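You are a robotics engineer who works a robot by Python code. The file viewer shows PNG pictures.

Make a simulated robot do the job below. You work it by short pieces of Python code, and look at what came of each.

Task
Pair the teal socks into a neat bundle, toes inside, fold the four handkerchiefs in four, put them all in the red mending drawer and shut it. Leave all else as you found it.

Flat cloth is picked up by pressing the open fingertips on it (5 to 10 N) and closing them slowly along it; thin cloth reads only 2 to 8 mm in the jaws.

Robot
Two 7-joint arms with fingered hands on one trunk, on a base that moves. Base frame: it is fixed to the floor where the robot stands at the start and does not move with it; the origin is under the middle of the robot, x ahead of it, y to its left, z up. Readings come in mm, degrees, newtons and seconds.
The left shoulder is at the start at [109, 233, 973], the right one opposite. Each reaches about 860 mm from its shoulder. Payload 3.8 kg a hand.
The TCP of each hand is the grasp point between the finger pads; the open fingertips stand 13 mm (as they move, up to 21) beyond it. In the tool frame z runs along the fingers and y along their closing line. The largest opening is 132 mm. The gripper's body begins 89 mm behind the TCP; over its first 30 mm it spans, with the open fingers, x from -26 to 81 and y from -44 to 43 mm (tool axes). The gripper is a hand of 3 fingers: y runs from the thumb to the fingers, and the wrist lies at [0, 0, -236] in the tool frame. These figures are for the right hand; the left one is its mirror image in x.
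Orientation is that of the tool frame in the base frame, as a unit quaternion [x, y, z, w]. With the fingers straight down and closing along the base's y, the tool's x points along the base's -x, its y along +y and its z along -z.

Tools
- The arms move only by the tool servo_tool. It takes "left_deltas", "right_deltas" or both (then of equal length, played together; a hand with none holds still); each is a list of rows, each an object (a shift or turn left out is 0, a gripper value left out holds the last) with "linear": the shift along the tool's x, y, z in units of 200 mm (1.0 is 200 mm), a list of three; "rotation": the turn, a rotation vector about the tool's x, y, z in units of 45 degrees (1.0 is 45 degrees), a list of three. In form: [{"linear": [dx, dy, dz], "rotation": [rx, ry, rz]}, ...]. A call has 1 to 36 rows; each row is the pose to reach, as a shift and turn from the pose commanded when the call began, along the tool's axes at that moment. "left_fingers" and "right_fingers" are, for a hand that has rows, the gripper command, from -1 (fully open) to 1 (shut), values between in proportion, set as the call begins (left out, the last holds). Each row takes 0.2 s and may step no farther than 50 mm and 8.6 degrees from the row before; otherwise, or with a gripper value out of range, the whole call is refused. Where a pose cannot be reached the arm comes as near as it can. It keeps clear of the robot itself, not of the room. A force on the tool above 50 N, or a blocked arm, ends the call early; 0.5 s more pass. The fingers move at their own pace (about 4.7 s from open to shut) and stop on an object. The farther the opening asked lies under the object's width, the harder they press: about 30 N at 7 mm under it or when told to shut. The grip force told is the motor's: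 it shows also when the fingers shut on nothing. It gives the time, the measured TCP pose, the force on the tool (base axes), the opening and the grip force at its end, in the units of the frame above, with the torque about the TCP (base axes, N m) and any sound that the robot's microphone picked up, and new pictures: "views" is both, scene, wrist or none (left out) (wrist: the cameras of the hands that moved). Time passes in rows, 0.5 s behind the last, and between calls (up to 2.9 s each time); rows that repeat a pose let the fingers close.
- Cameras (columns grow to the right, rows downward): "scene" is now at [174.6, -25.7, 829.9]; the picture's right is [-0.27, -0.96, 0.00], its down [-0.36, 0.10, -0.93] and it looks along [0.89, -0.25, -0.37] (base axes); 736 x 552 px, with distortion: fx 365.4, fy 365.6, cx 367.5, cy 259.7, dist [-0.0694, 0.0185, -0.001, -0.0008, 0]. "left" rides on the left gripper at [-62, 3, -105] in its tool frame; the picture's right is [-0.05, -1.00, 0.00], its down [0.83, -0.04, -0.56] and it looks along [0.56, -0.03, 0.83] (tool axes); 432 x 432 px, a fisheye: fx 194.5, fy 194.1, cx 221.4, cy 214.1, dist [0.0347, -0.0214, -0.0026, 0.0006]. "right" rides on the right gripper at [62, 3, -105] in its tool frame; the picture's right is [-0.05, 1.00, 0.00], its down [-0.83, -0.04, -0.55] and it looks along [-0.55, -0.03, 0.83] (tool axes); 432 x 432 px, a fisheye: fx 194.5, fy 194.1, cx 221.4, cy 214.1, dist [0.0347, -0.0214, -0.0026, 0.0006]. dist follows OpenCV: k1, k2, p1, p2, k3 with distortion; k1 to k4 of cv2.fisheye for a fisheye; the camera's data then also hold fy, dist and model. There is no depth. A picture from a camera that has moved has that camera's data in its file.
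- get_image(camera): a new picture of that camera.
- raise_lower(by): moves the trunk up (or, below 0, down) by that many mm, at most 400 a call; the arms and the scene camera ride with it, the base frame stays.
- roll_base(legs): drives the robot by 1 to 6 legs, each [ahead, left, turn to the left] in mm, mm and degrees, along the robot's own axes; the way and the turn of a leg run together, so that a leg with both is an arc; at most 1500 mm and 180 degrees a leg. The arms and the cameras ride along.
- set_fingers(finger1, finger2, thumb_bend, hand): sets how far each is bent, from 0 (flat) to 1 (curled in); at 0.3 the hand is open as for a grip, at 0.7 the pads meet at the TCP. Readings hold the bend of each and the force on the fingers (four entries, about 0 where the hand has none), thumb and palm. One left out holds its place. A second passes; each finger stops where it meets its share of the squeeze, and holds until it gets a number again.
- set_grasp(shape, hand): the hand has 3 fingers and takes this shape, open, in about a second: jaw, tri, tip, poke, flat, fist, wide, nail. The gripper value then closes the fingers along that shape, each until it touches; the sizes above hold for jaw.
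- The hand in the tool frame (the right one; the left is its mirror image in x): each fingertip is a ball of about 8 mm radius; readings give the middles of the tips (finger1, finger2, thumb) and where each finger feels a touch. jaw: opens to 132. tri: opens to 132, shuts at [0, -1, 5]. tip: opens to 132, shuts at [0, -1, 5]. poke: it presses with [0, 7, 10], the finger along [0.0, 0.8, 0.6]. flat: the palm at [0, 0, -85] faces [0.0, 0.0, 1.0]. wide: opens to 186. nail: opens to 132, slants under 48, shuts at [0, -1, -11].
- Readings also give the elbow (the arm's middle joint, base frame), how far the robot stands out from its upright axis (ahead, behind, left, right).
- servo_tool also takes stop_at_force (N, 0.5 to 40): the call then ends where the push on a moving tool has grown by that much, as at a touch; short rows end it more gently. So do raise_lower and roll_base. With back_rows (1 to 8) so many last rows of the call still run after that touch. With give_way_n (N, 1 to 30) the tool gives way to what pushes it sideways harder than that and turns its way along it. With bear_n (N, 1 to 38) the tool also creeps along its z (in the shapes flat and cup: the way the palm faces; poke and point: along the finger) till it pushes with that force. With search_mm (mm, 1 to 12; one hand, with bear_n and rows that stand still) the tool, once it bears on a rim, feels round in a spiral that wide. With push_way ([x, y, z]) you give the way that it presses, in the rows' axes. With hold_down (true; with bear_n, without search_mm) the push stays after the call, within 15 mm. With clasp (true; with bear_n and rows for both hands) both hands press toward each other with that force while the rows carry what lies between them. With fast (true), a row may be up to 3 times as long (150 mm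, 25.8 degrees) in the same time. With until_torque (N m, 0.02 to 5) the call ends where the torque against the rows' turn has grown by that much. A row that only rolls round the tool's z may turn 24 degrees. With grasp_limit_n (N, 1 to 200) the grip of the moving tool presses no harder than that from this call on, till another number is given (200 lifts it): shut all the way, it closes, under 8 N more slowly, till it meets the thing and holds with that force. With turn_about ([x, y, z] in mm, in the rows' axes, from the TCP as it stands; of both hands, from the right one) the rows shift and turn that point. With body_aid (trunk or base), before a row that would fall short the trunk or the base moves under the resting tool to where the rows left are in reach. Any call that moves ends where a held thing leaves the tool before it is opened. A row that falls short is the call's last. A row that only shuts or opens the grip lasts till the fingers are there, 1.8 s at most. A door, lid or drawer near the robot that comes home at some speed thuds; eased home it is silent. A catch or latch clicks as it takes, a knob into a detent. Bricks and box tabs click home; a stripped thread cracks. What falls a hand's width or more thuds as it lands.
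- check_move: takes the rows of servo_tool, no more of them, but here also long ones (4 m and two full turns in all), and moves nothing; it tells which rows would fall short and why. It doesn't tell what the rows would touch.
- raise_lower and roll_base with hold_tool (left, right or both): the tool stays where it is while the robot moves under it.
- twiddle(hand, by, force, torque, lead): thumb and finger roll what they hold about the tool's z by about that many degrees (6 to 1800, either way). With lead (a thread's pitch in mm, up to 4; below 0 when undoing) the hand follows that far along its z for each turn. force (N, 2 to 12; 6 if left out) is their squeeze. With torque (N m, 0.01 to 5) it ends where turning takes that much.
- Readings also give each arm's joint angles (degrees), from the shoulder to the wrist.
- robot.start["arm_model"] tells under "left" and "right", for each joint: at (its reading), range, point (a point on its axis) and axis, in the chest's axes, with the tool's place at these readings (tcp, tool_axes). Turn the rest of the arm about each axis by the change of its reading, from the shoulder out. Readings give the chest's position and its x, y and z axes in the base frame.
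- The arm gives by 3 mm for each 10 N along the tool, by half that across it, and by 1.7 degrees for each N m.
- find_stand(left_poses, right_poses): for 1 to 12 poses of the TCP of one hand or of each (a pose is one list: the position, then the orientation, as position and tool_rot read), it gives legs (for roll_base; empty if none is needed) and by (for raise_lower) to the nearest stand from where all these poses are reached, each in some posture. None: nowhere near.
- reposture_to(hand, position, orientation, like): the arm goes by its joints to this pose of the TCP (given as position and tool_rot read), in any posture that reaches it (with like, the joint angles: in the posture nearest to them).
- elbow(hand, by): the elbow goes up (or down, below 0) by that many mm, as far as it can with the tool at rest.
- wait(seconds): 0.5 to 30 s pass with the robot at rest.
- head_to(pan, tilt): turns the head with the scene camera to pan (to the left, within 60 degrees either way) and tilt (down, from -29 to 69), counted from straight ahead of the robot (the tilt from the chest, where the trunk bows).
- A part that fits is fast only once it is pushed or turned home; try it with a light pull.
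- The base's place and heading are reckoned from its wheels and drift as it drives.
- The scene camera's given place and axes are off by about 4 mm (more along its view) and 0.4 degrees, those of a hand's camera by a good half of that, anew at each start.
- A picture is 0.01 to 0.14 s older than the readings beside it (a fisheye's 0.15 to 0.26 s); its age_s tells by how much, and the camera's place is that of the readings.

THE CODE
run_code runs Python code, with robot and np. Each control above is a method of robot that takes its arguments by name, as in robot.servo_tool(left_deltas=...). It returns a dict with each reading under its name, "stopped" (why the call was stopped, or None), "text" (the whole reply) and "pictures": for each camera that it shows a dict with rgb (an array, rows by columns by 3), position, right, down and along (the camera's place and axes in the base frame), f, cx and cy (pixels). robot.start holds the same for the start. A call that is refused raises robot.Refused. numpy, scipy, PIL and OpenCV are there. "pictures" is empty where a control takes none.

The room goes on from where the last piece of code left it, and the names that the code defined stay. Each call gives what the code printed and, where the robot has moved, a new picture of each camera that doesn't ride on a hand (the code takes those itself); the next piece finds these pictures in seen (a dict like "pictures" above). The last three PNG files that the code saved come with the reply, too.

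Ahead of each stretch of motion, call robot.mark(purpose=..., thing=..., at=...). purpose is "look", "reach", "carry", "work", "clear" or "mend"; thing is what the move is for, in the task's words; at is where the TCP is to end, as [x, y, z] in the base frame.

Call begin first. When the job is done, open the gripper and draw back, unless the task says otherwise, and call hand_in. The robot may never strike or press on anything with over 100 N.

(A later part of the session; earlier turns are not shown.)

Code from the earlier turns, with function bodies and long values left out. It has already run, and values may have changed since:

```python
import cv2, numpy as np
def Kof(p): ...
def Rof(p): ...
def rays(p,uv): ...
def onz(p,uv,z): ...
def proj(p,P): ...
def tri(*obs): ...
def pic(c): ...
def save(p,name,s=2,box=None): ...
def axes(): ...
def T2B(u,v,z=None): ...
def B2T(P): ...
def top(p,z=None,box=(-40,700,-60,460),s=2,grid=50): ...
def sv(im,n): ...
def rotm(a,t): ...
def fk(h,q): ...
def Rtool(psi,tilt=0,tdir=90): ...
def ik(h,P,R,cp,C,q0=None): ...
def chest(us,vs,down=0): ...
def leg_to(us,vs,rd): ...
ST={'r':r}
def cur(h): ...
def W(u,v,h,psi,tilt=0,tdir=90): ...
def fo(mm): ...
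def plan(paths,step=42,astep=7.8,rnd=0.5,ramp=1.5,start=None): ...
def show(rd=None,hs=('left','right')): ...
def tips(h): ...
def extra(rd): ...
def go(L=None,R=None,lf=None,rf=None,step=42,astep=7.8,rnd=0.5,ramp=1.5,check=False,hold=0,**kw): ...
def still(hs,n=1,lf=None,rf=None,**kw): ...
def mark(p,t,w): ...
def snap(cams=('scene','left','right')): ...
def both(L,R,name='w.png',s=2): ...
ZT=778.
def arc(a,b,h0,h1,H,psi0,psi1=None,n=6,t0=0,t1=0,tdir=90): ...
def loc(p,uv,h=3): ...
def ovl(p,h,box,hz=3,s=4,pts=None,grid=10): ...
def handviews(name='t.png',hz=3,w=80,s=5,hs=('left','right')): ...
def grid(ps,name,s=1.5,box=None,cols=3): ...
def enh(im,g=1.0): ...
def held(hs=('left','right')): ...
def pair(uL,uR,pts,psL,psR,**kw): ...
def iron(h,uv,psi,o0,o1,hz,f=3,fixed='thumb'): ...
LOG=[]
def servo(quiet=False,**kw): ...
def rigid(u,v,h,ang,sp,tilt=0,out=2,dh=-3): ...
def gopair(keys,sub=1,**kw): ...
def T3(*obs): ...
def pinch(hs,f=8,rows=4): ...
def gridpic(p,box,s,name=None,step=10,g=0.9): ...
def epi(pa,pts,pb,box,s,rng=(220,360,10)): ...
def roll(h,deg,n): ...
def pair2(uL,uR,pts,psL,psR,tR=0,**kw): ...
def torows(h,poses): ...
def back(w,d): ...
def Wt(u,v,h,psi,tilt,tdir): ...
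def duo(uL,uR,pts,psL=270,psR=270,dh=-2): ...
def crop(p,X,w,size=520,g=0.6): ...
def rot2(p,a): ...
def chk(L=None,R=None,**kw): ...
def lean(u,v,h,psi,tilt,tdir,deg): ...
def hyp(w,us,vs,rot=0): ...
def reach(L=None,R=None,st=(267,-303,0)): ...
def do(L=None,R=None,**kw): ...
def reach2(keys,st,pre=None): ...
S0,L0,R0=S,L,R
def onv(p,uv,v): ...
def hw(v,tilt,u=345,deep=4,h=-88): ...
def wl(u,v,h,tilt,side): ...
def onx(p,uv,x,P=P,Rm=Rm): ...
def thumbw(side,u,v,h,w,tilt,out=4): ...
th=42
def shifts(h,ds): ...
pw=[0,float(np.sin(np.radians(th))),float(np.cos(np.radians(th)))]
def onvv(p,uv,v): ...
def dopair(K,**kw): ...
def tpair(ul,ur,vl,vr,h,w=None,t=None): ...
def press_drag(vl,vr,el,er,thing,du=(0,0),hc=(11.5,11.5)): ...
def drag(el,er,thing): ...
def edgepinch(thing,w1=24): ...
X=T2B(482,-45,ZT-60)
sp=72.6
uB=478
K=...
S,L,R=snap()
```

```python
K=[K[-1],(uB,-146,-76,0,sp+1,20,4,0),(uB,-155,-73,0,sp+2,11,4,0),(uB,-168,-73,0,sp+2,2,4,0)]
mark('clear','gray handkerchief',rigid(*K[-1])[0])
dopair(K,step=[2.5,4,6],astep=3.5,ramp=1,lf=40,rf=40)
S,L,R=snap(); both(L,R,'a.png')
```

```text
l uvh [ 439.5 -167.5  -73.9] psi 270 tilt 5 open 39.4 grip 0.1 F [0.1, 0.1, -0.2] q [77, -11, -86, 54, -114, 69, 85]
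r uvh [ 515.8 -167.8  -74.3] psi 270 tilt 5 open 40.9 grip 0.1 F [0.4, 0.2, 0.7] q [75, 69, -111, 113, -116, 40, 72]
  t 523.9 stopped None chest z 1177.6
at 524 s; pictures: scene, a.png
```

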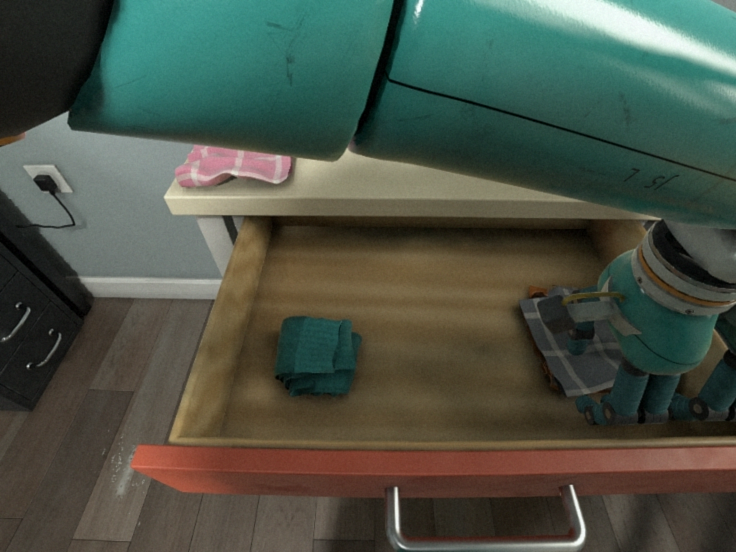

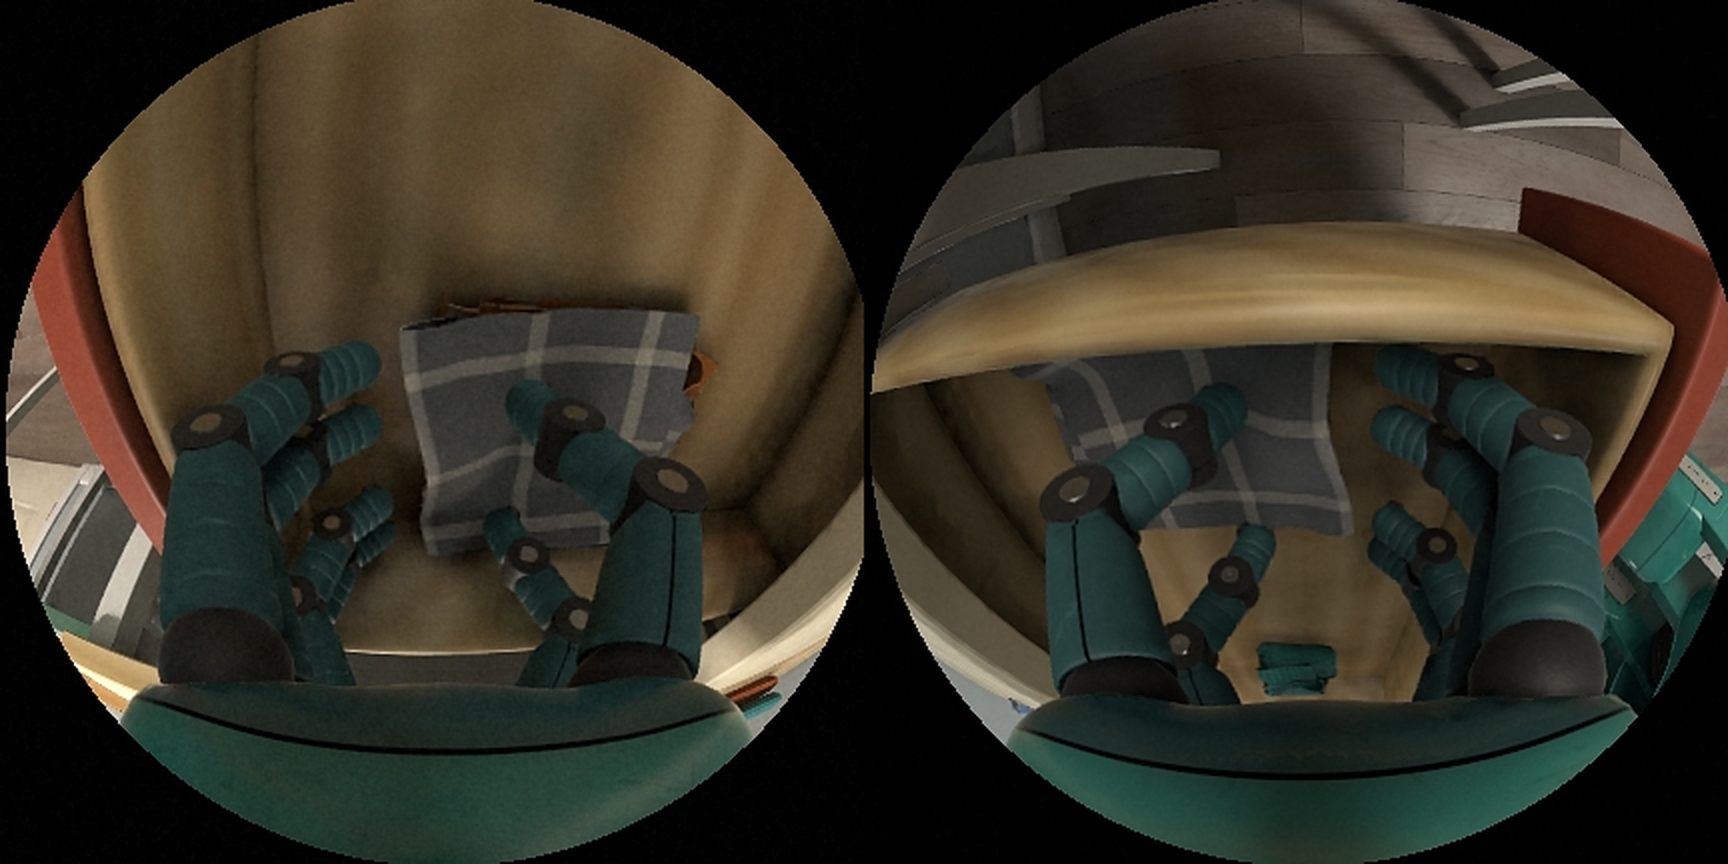

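```python
wo=64
P1=rigid(476,-164,-35,0,76,3,4,0); P2=rigid(420,-130,15,0,78,12,4,0); P3=tpair(130,208,-25,-25,62,t=30); P4=tpair(38,115,22,24,54); P5=tpair(38,115,41,43,37)
PP=[P1,P2,P3,P4,P5]
mark('reach','pink handkerchief',P5[0])
do(L=[p[0] for p in PP],R=[p[1] for p in PP],lf=wo,rf=wo,step=[24,38,44,34,14])
S,L,R=snap(); both(L,R,'a.png'); save(S,'s.png',3,(440,230,736,450))
X=T2B(76,25,ZT+10)
sv(np.concatenate([crop(L,X,90,900),crop(R,X,90,900)],1),'t.png')
print(tips('left'),tips('right'))
```

```text
l uvh [38.5  8.9 15.3] psi 272 tilt 42 open 63.8 grip 0.1 F [1.1, 0.7, 0.6] q [72, 59, -95, 113, -163, 56, 103]
r uvh [114.2  11.1  12.4] psi 268 tilt 42 open 63.5 grip 0.0 F [0.5, 0.9, 1.1] q [87, 8, -98, 77, -146, 69, 110]
  t 527.7 stopped None chest z 1177.0
[[ 28.7 -15.8 -14.8]
 [ 52.1 -17.8 -15.1]
 [ 37.6  42.5  38.9]] [[125.6 -14.9 -18.8]
 [100.9 -15.9 -16.8]
 [115.4  44.4  36.1]]
at 528 s; pictures: scene, a.png, s.png, t.png
```

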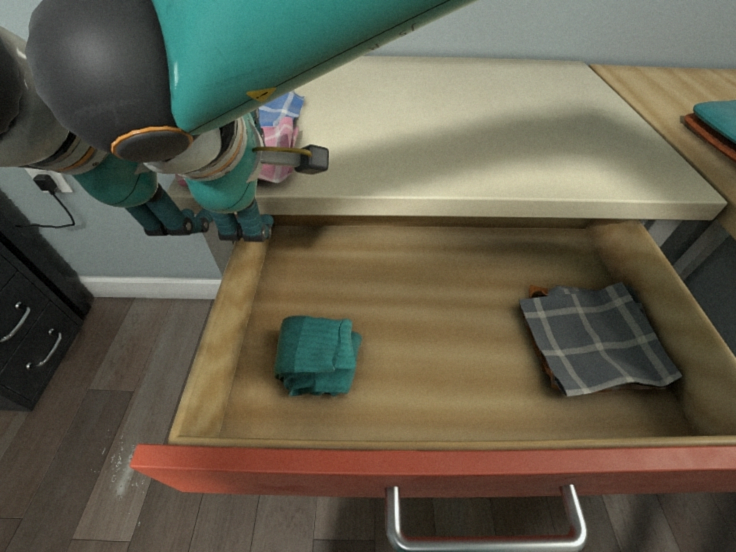

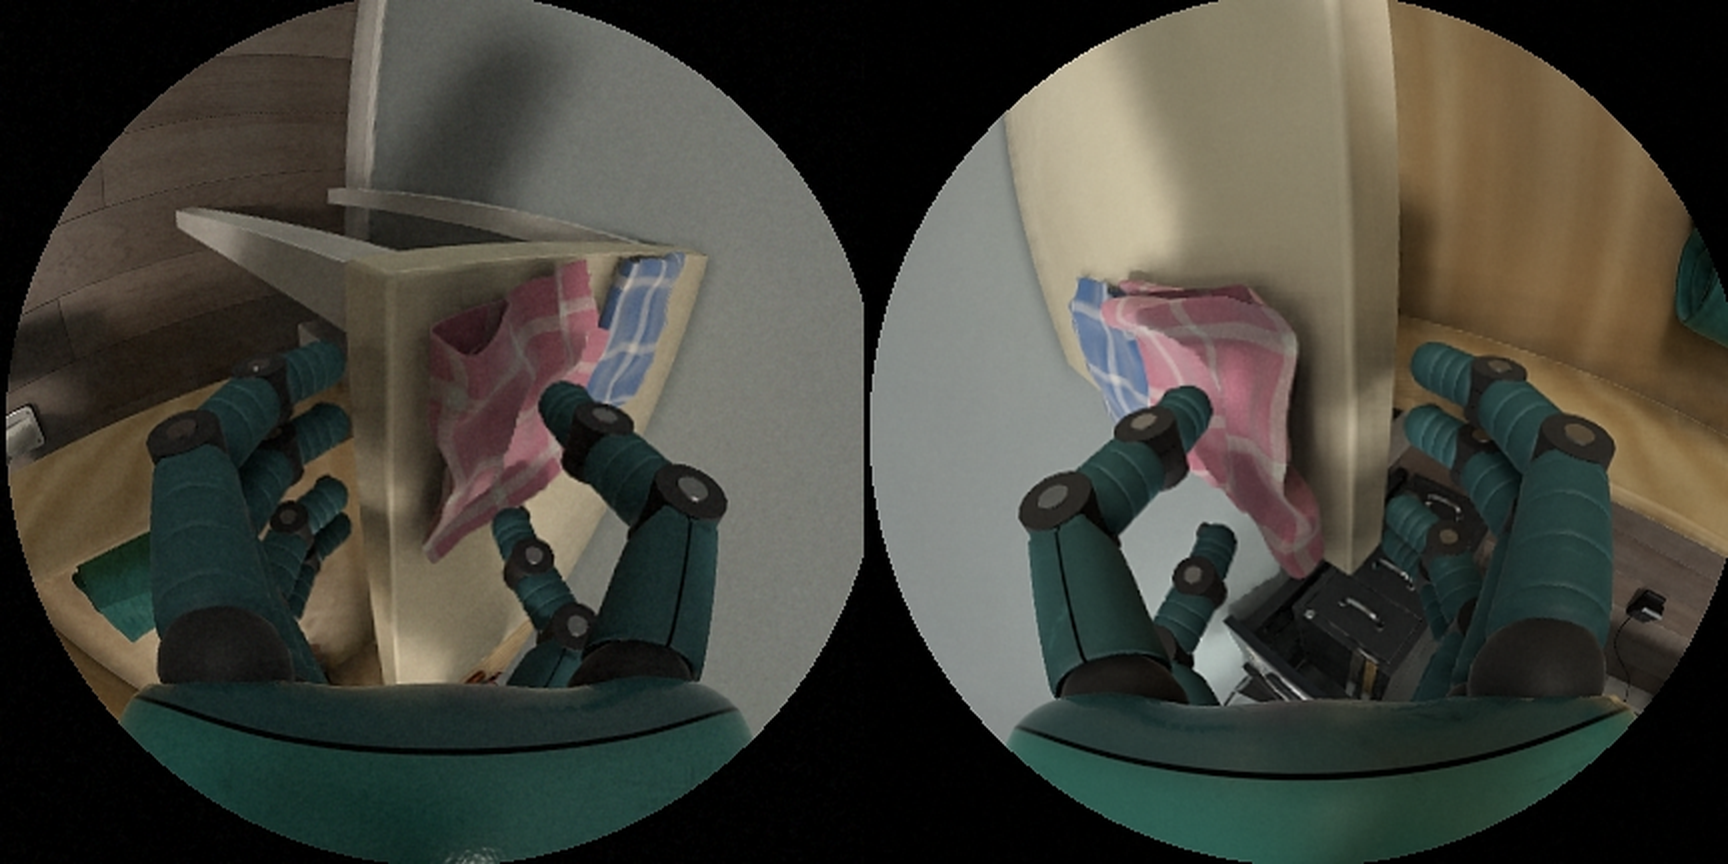

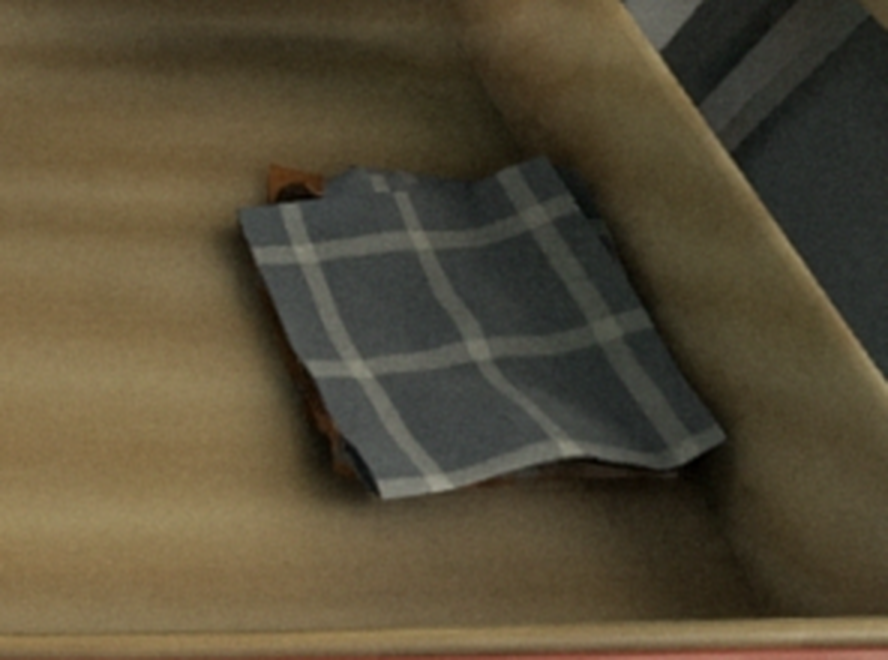

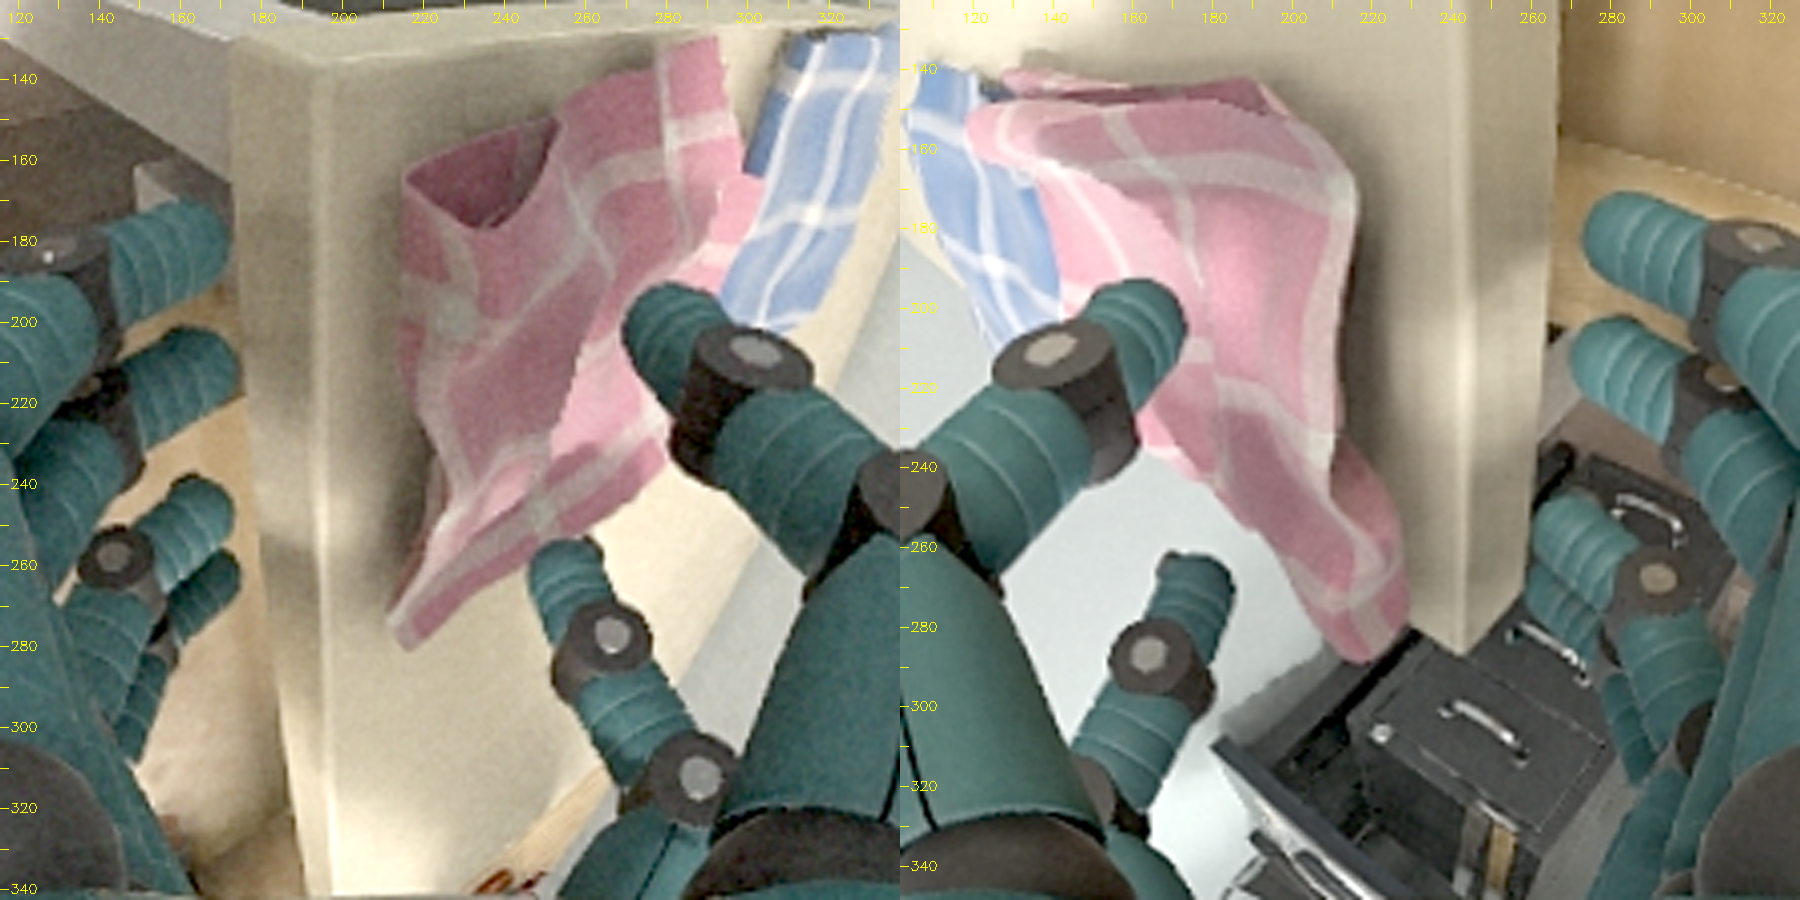

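```python
print('edge L',loc(L,(194,160),0),loc(L,(195,250),0),'R',loc(R,(242,150),0),loc(R,(243,250),0))
for nm,l_,r_ in (('stripe1 x apex',(215,194),(228,258)),('stripe1 x mid',(229,204),(214,273)),('stripe2 x mid',(231,244),(208,236)),('stripe3 x mid',(213,272),(212,171))):
    print(nm,T3((L,l_),(R,r_)))
def onu(p,uv,u):
    d=rays(p,np.array([uv],float))[0]; c=np.array(p['position'],float)
    a=B2T(c); b=B2T(c+d*100); t=(u-a[0])/(b[0]-a[0]); X=a+(b-a)*t; X[2]-=ZT; return X
for uv in [(215,165),(225,172),(236,177),(248,165),(254,150),(265,141),(277,136),(293,130)]: print(uv,onu(L,uv,8))
sv(np.concatenate([ovl(S0,None,(-20,160,-10,170),8,5),ovl(L0,None,(-20,160,-10,170),8,5)],1),'s.png')
sv(crop(L,T2B(20,70,ZT+10),80,1000),'t.png')
```

```text
edge L [[12.3 -0.1]] [[88.7 -0. ]] R [[146.6   4.6]] [[64.6  4.9]]
stripe1 x apex (array([43.1, 20.3, -0.2]), [1.5, 1.5])
stripe1 x mid (array([41.4, 18.7, 18.3]), [3.2, 3.2])
stripe2 x mid (array([82.7, 23.9, 17.3]), [0.5, 0.5])
stripe3 x mid (array([131.8,  20.7,   5.5]), [2.9, 2.9])
(215, 165) [ 8.  -1.6 20.2]
(225, 172) [ 8.  -3.  29.1]
(236, 177) [ 8.  -2.4 35.7]
(248, 165) [ 8.  13.3 29.1]
(254, 150) [ 8.  36.5 14. ]
(265, 141) [ 8.  63.8  2.8]
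(277, 136) [ 8.  91.7 -4.2]
(293, 130) [  8.  145.3 -16.7]
at 528 s; pictures: s.png, t.png
```

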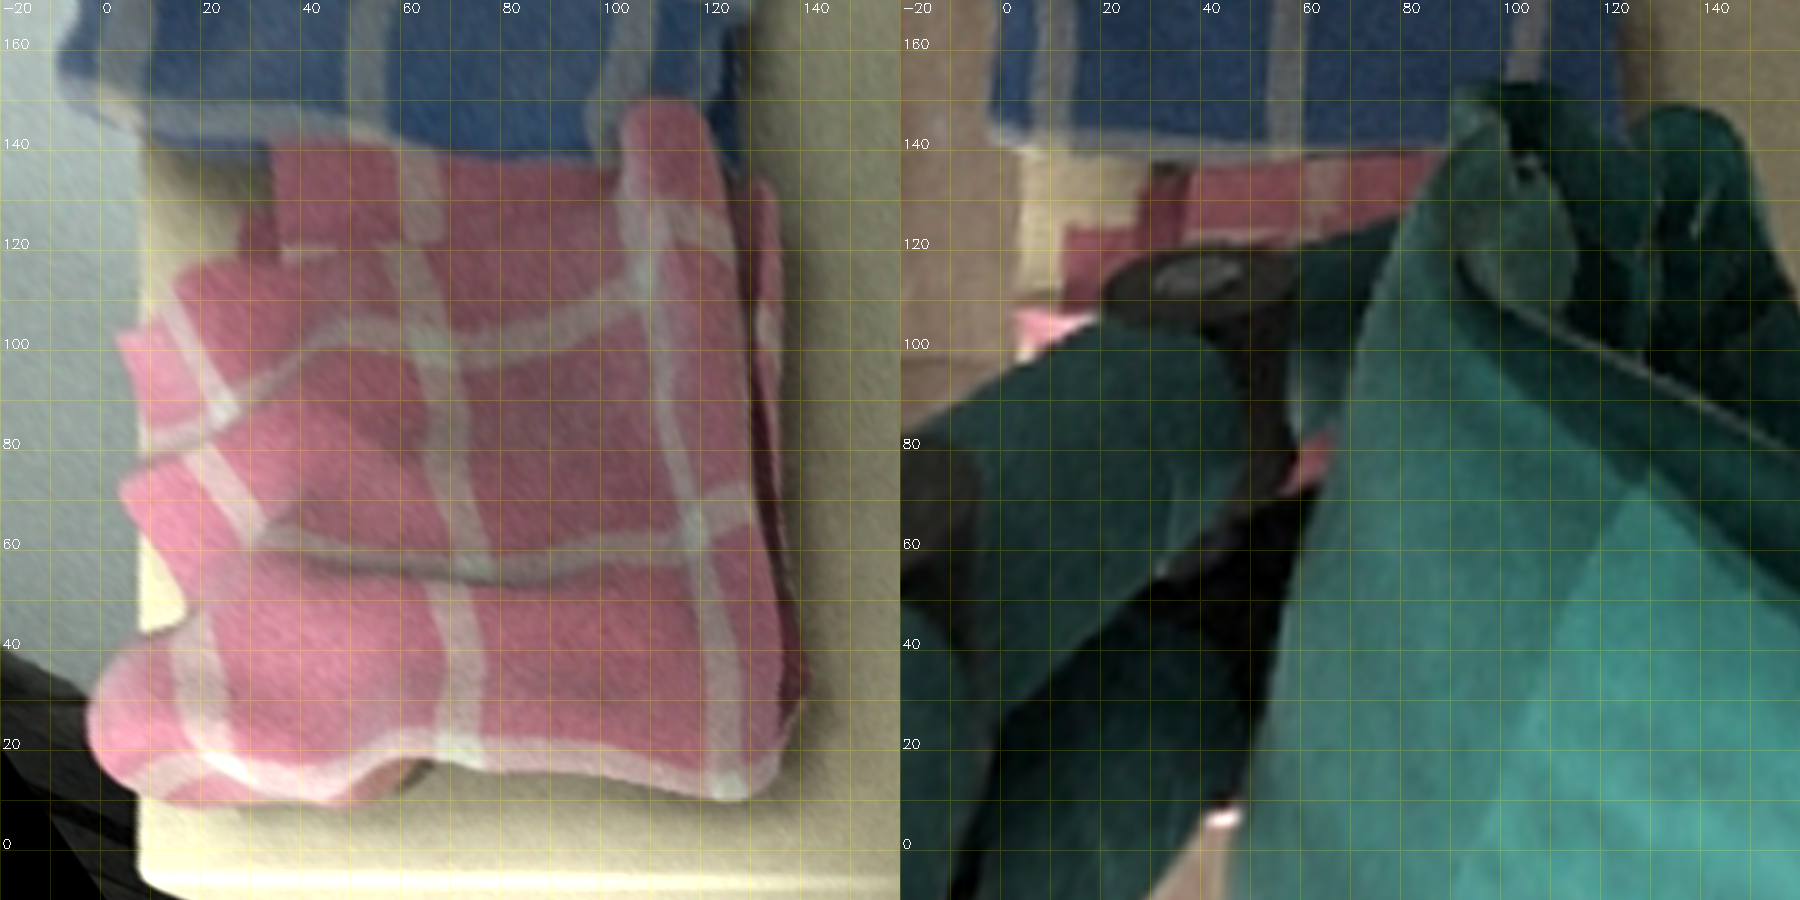

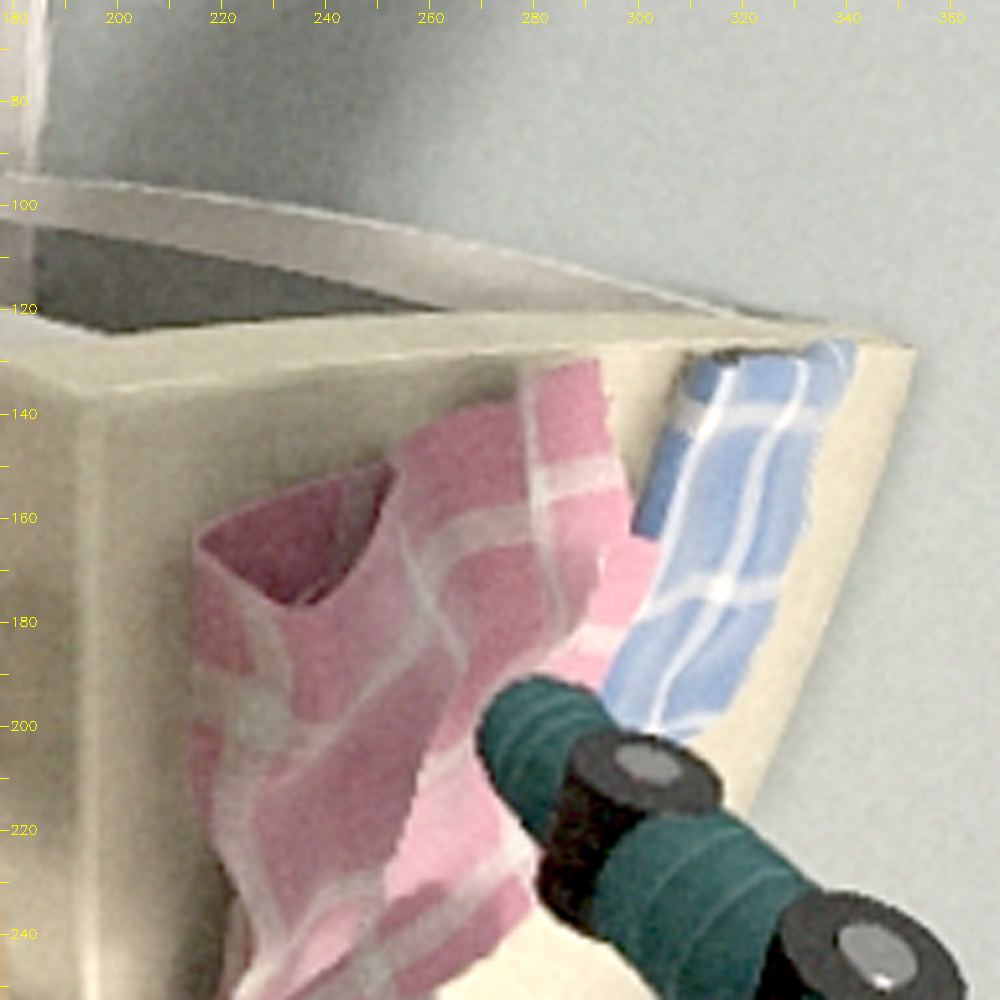

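```python
def press(tl_,tr_,thing):
    tl,tr=tips('left')[2],tips('right')[2]
    fv=[0.45,0.9,1,1,1,1]; fh=[0.1,0.35,0.65,0.88,1,1]
    mark('reach',thing,thumbw('left',*tl_,wo,th))
    servo(left_deltas=shifts('left',[((tl_[0]-tl[0])*a,(tl_[1]-tl[1])*a,(tl_[2]-tl[2])*b) for a,b in zip(fv,fh)]),right_deltas=shifts('right',[((tr_[0]-tr[0])*a,(tr_[1]-tr[1])*a,(tr_[2]-tr[2])*b) for a,b in zip(fv,fh)]))
    for h,f in (('left',2.5),('right',3.2)):
        if ST['r'][h+'_force'][2]<f: servo(**{h+'_deltas':shifts(h,[(0,0,-2),(0,0,-3),(0,0,-3),(0,0,-3)])},bear_n=4.5,push_way=pw)
    print(tips('left')[2],tips('right')[2])
    return ST['r']['left_force'][2]>2.5 and ST['r']['right_force'][2]>3.0
ok=press((45,45,9),(120,51,9),'pink handkerchief')
La,Ra=pic('left'),pic('right')
if ok: drag(4,8,'pink handkerchief')
S,L,R=snap(); grid([La,Ra,L,R],'a.png',2.6,box=(80,100,370,340),cols=2)
```

```text
l uvh [46.5 12.  -4.8] psi 272 tilt 42 open 63.8 grip 0.1 F [0.7, 0.8, 0.4] q [57, 55, -77, 109, -164, 59, 89]
r uvh [119.1  17.6 -11.6] psi 268 tilt 42 open 63.5 grip 0.0 F [0.4, 0.8, 1.1] q [85, 7, -99, 73, -148, 66, 109]
  t 529.0 stopped None chest z 1177.5
l uvh [45.9 12.3 -9.1] psi 272 tilt 42 open 63.8 grip 0.0 F [0.7, 0.4, 0.9] q [57, 55, -77, 108, -164, 59, 89]
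  t 529.8 stopped None chest z 1177.5
r uvh [118.5  17.7 -14.2] psi 268 tilt 42 open 65.2 grip 0.0 F [0.2, 0.8, 4.2] q [84, 6, -99, 72, -148, 66, 110]
  t 531.1 stopped None chest z 1177.5
[44.7 46.1 14. ] [119.5  52.8  12.2]
at 531 s; pictures: scene, a.png
```

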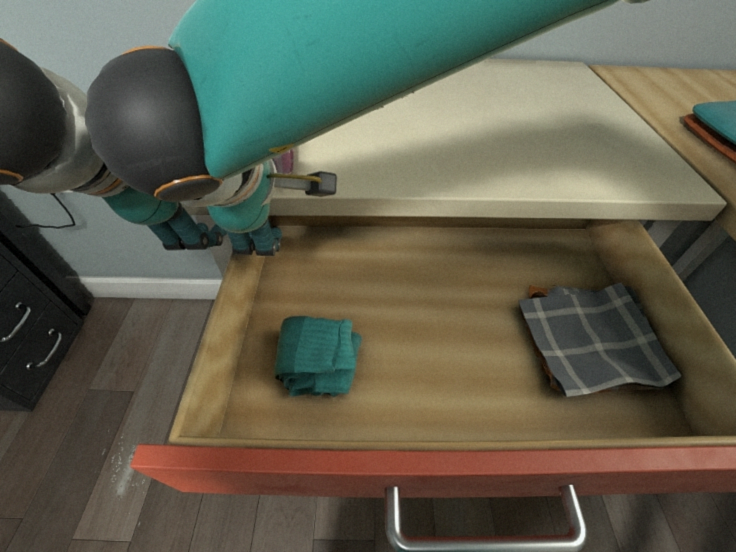

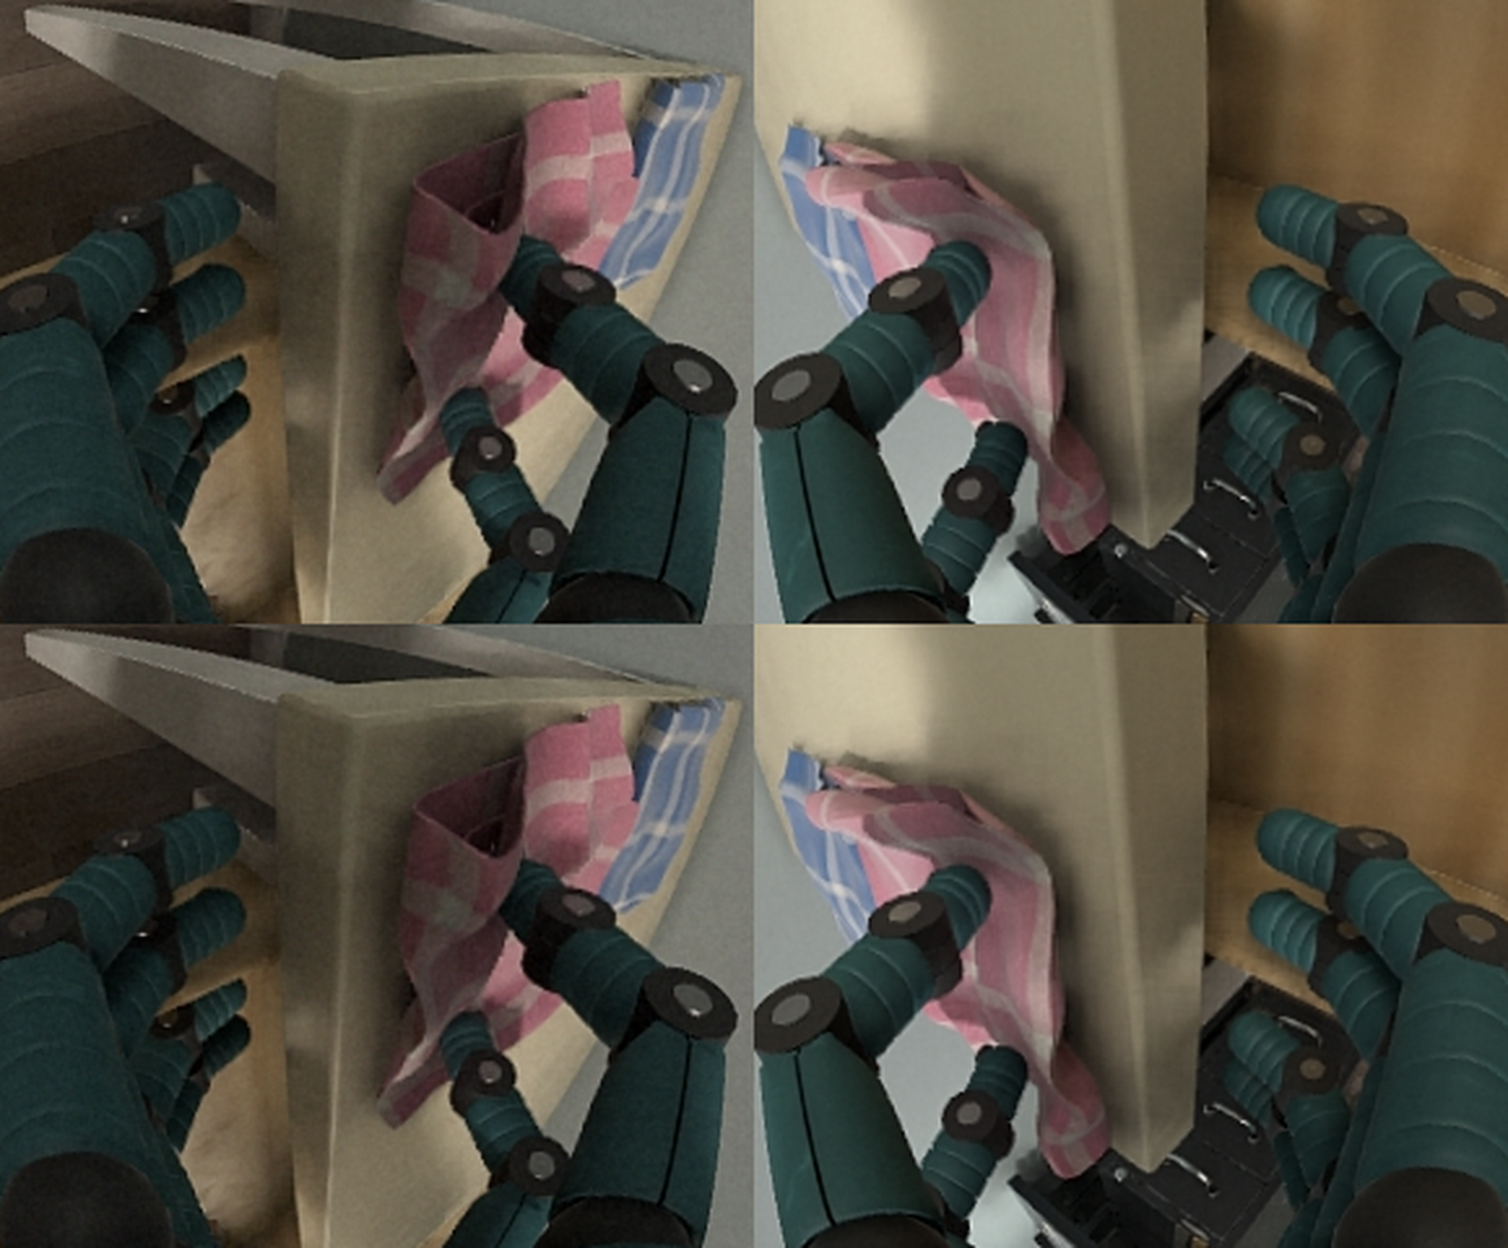

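```python
for r_ in LOG[-3:]:
    t=r_['text']; print([l for l in t.split('\n') if not re.match(r'^(left_|right_|robot|chest|head|trunk|stands|left joints|right joints)',l)] if 're' in globals() else t[:0])
import re
for r_ in LOG[-3:]: print([l for l in r_['text'].split('\n') if not re.match(r'^(left_|right_|robot|chest|head|trunk|stands|left joints|right joints)',l)])
print(robot.start['arm_model']['left'] if False else [j['range'] for j in robot.start['arm_model']['left']['joints']] if 'joints' in robot.start['arm_model']['left'] else robot.start['arm_model']['left'].keys())
print(robot.check_move(left_deltas=shifts('left',[(0,0,-3),(0,0,-5),(0,-10,-5),(0,-20,-5),(0,-30,-5),(0,-42,-5)]))['text'][:300])
```

```text
['clock: 529.0', 'left hand out of reach, approached as far as the arm can: row 4 (row 4: joint 5 at its end (1 is at the shoulder); short by 7.0 mm and 0.0 degrees)']
['clock: 529.8', 'left hand out of reach, approached as far as the arm can: row 2 (row 2: joint 5 at its end (1 is at the shoulder); short by 1.0 mm and 0.0 degrees)']
['clock: 531.1']
dict_keys(['at', 'range', 'point', 'axis', 'slides', 'tcp', 'tool_axes'])
left hand would fall short: row 1, 2, 4, 5, 6 (row 1: joint 5 at its end (1 is at the shoulder); short by 3.0 mm and 0.0 degrees; another posture of the arm reaches the last pose; with body_aid the robot looks for a place from which the rows are in reach)
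left fingertips at the last pose, as now ben
at 531 s; pictures: scene
```

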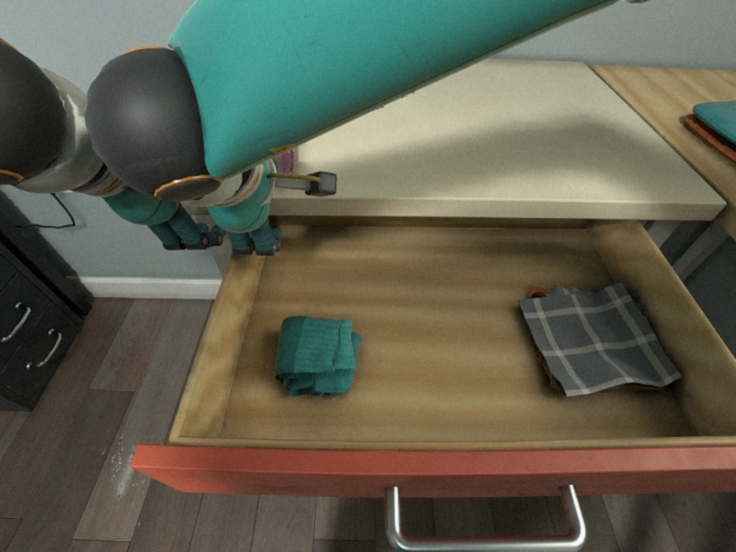

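```python
for t,out in ((37,4),(34,4),(30,4),(42,9),(37,8)):
    pth=[thumbw('left',44.7,46,14,wo,(42+t)/2,(4+out)/2),thumbw('left',44.7,46,10,wo,t,out),thumbw('left',44.7,46,8,wo,t,out)]+[thumbw('left',44.7,v,8,wo,t,out) for v in (38,28,18,10,3)]
    print(t,out,robot.check_move(left_deltas=torows('left',pth))['text'].split('\n')[0][:140])
```

```text
37 4 every row is in reach
34 4 every row is in reach
30 4 every row is in reach
42 9 left hand would fall short: row 2, 4, 5, 6, 7, 8 (row 2: joint 5 at its end (1 is at the shoulder); short by 4.0 mm and 4.0 degrees; another
37 8 every row is in reach
at 531 s; pictures: scene
```

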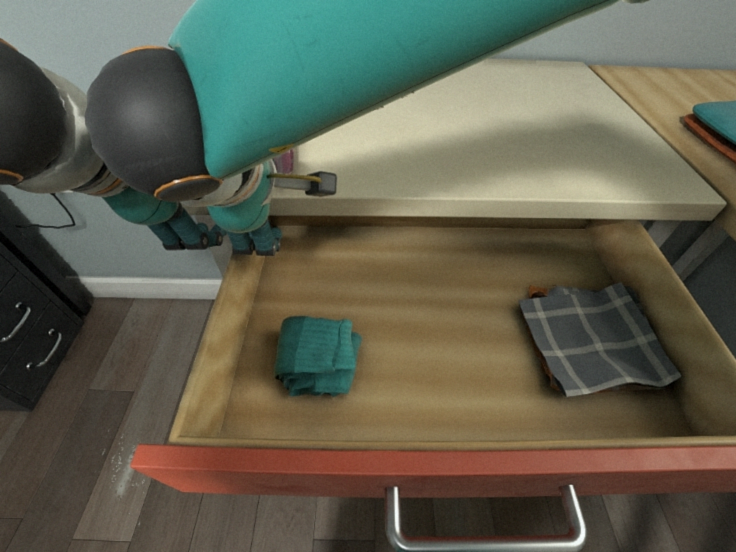

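```python
pth=[thumbw('left',44.7,45.5,13,wo,39),thumbw('left',44.7,45,10,wo,36),thumbw('left',44.7,45,9,wo,36),thumbw('left',44.7,45,9,wo,36)]
mark('reach','pink handkerchief',pth[-1])
servo(left_deltas=torows('left',pth),bear_n=4.5,push_way=pw)
print(tips('left')[2])
if ST['r']['left_force'][2]>2.5:
    print(robot.check_move(left_deltas=shifts('left',[(0,-8*k,0) for k in range(1,6)]),right_deltas=shifts('right',[(0,-9*k,0) for k in range(1,6)]))['text'].split('\n')[0])
    drag(4,8,'pink handkerchief')
S,L,R=snap(); both(L,R,'a.png')
```

```text
l uvh [ 45.6   8.8 -14.1] psi 272 tilt 37 open 64.7 grip 0.0 F [1.2, 1.0, 2.3] q [59, 55, -78, 106, -156, 58, 85]
  t 532.4 stopped None chest z 1177.6
[44.4 46.   8.2]
at 532 s; pictures: scene, a.png
```

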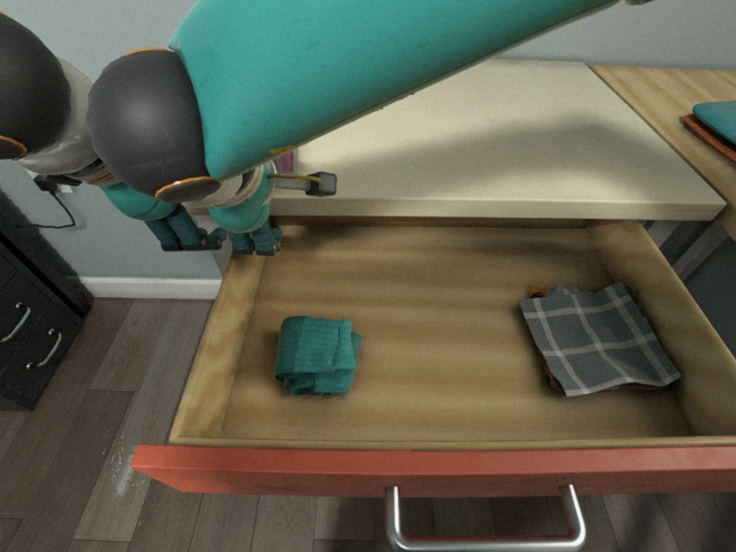

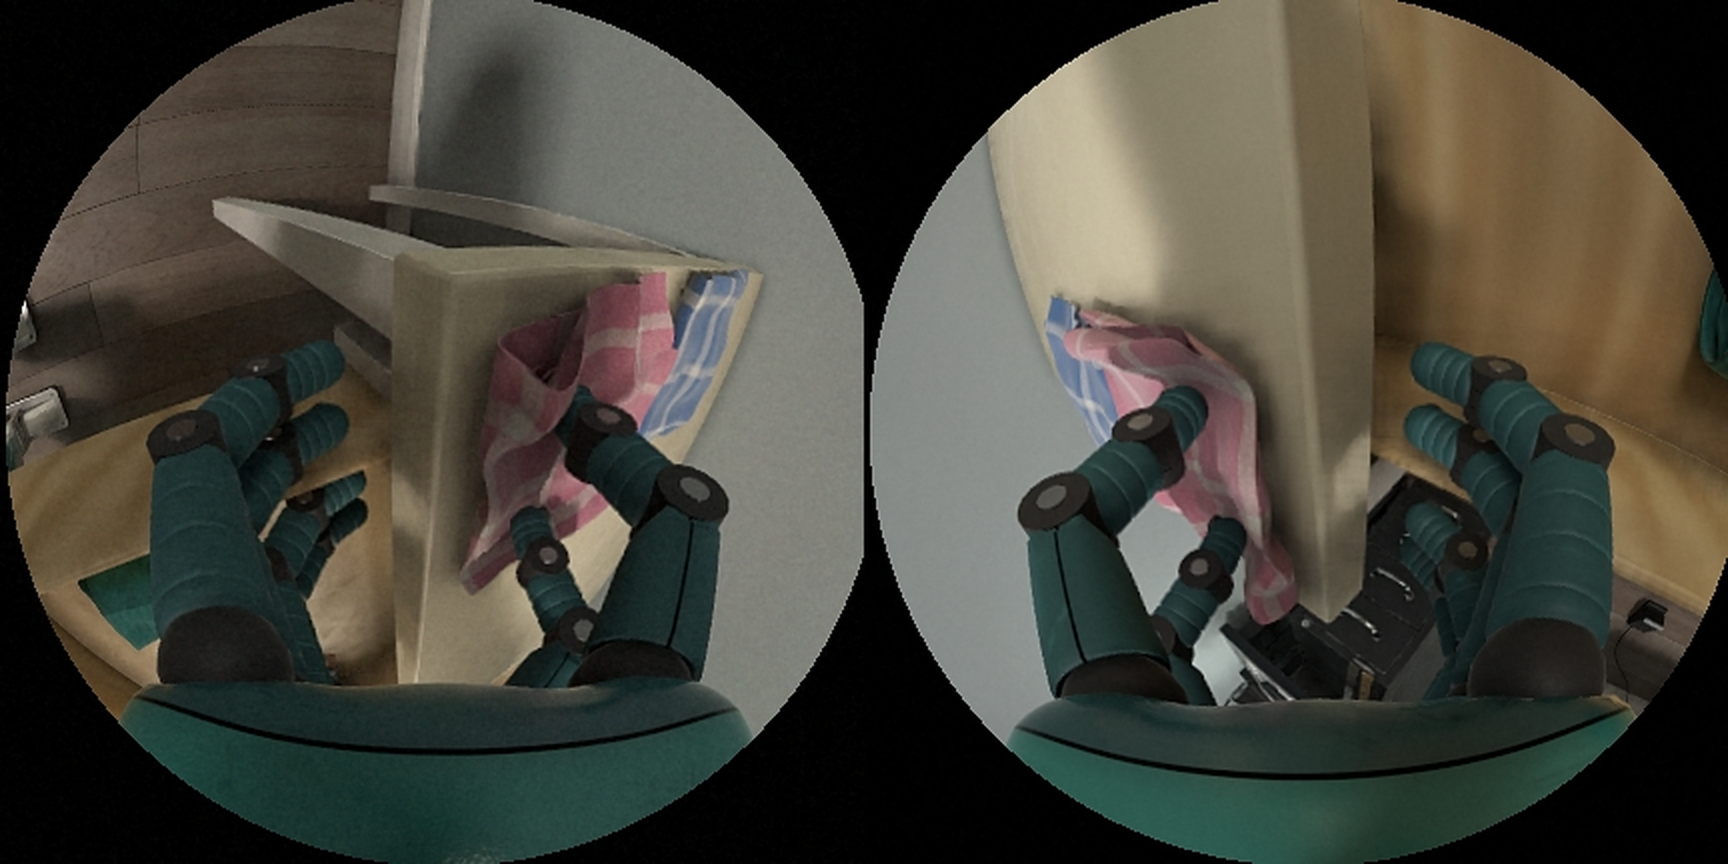

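```python
t=robot.check_move(left_deltas=shifts('left',[(0,-8.4*k,-1.5) for k in range(1,6)]),right_deltas=shifts('right',[(0,-9*k,0) for k in range(1,6)]))['text'].split('\n')[0]; print(t)
if t.startswith('every'):
    dl=tips('left')[2][1]-4; dr_=tips('right')[2][1]-8
    fr=[0,0.1,0.28,0.5,0.72,0.9,1]
    mark('work','pink handkerchief',thumbw('left',44.7,4,8,wo,36))
    servo(left_deltas=shifts('left',[(0,-dl*f,-1.3) for f in fr]),right_deltas=shifts('right',[(0,-dr_*f,0) for f in fr]),bear_n=4.5,push_way=pw)
    print(tips('left'),tips('right'))
S,L,R=snap(); both(L,R,'a.png')
```

```text
every row is in reach
l uvh [ 45.7 -32.5 -12.4] psi 271 tilt 37 open 62.1 grip 0.0 F [2.0, 0.8, 3.6] q [55, 57, -77, 115, -160, 62, 89]
r uvh [119.  -25.7 -12.9] psi 268 tilt 43 open 62.9 grip 0.1 F [1.0, 1.4, 4.7] q [84, 7, -100, 82, -151, 73, 115]
  t 534.3 stopped None chest z 1177.6
[[ 35.9 -59.9 -40. ]
 [ 59.3 -61.9 -40. ]
 [ 44.9   2.    8.6]] [[130.4 -51.4 -44.3]
 [105.7 -52.4 -42.4]
 [120.2   6.7  10.6]]
at 534 s; pictures: scene, a.png
```

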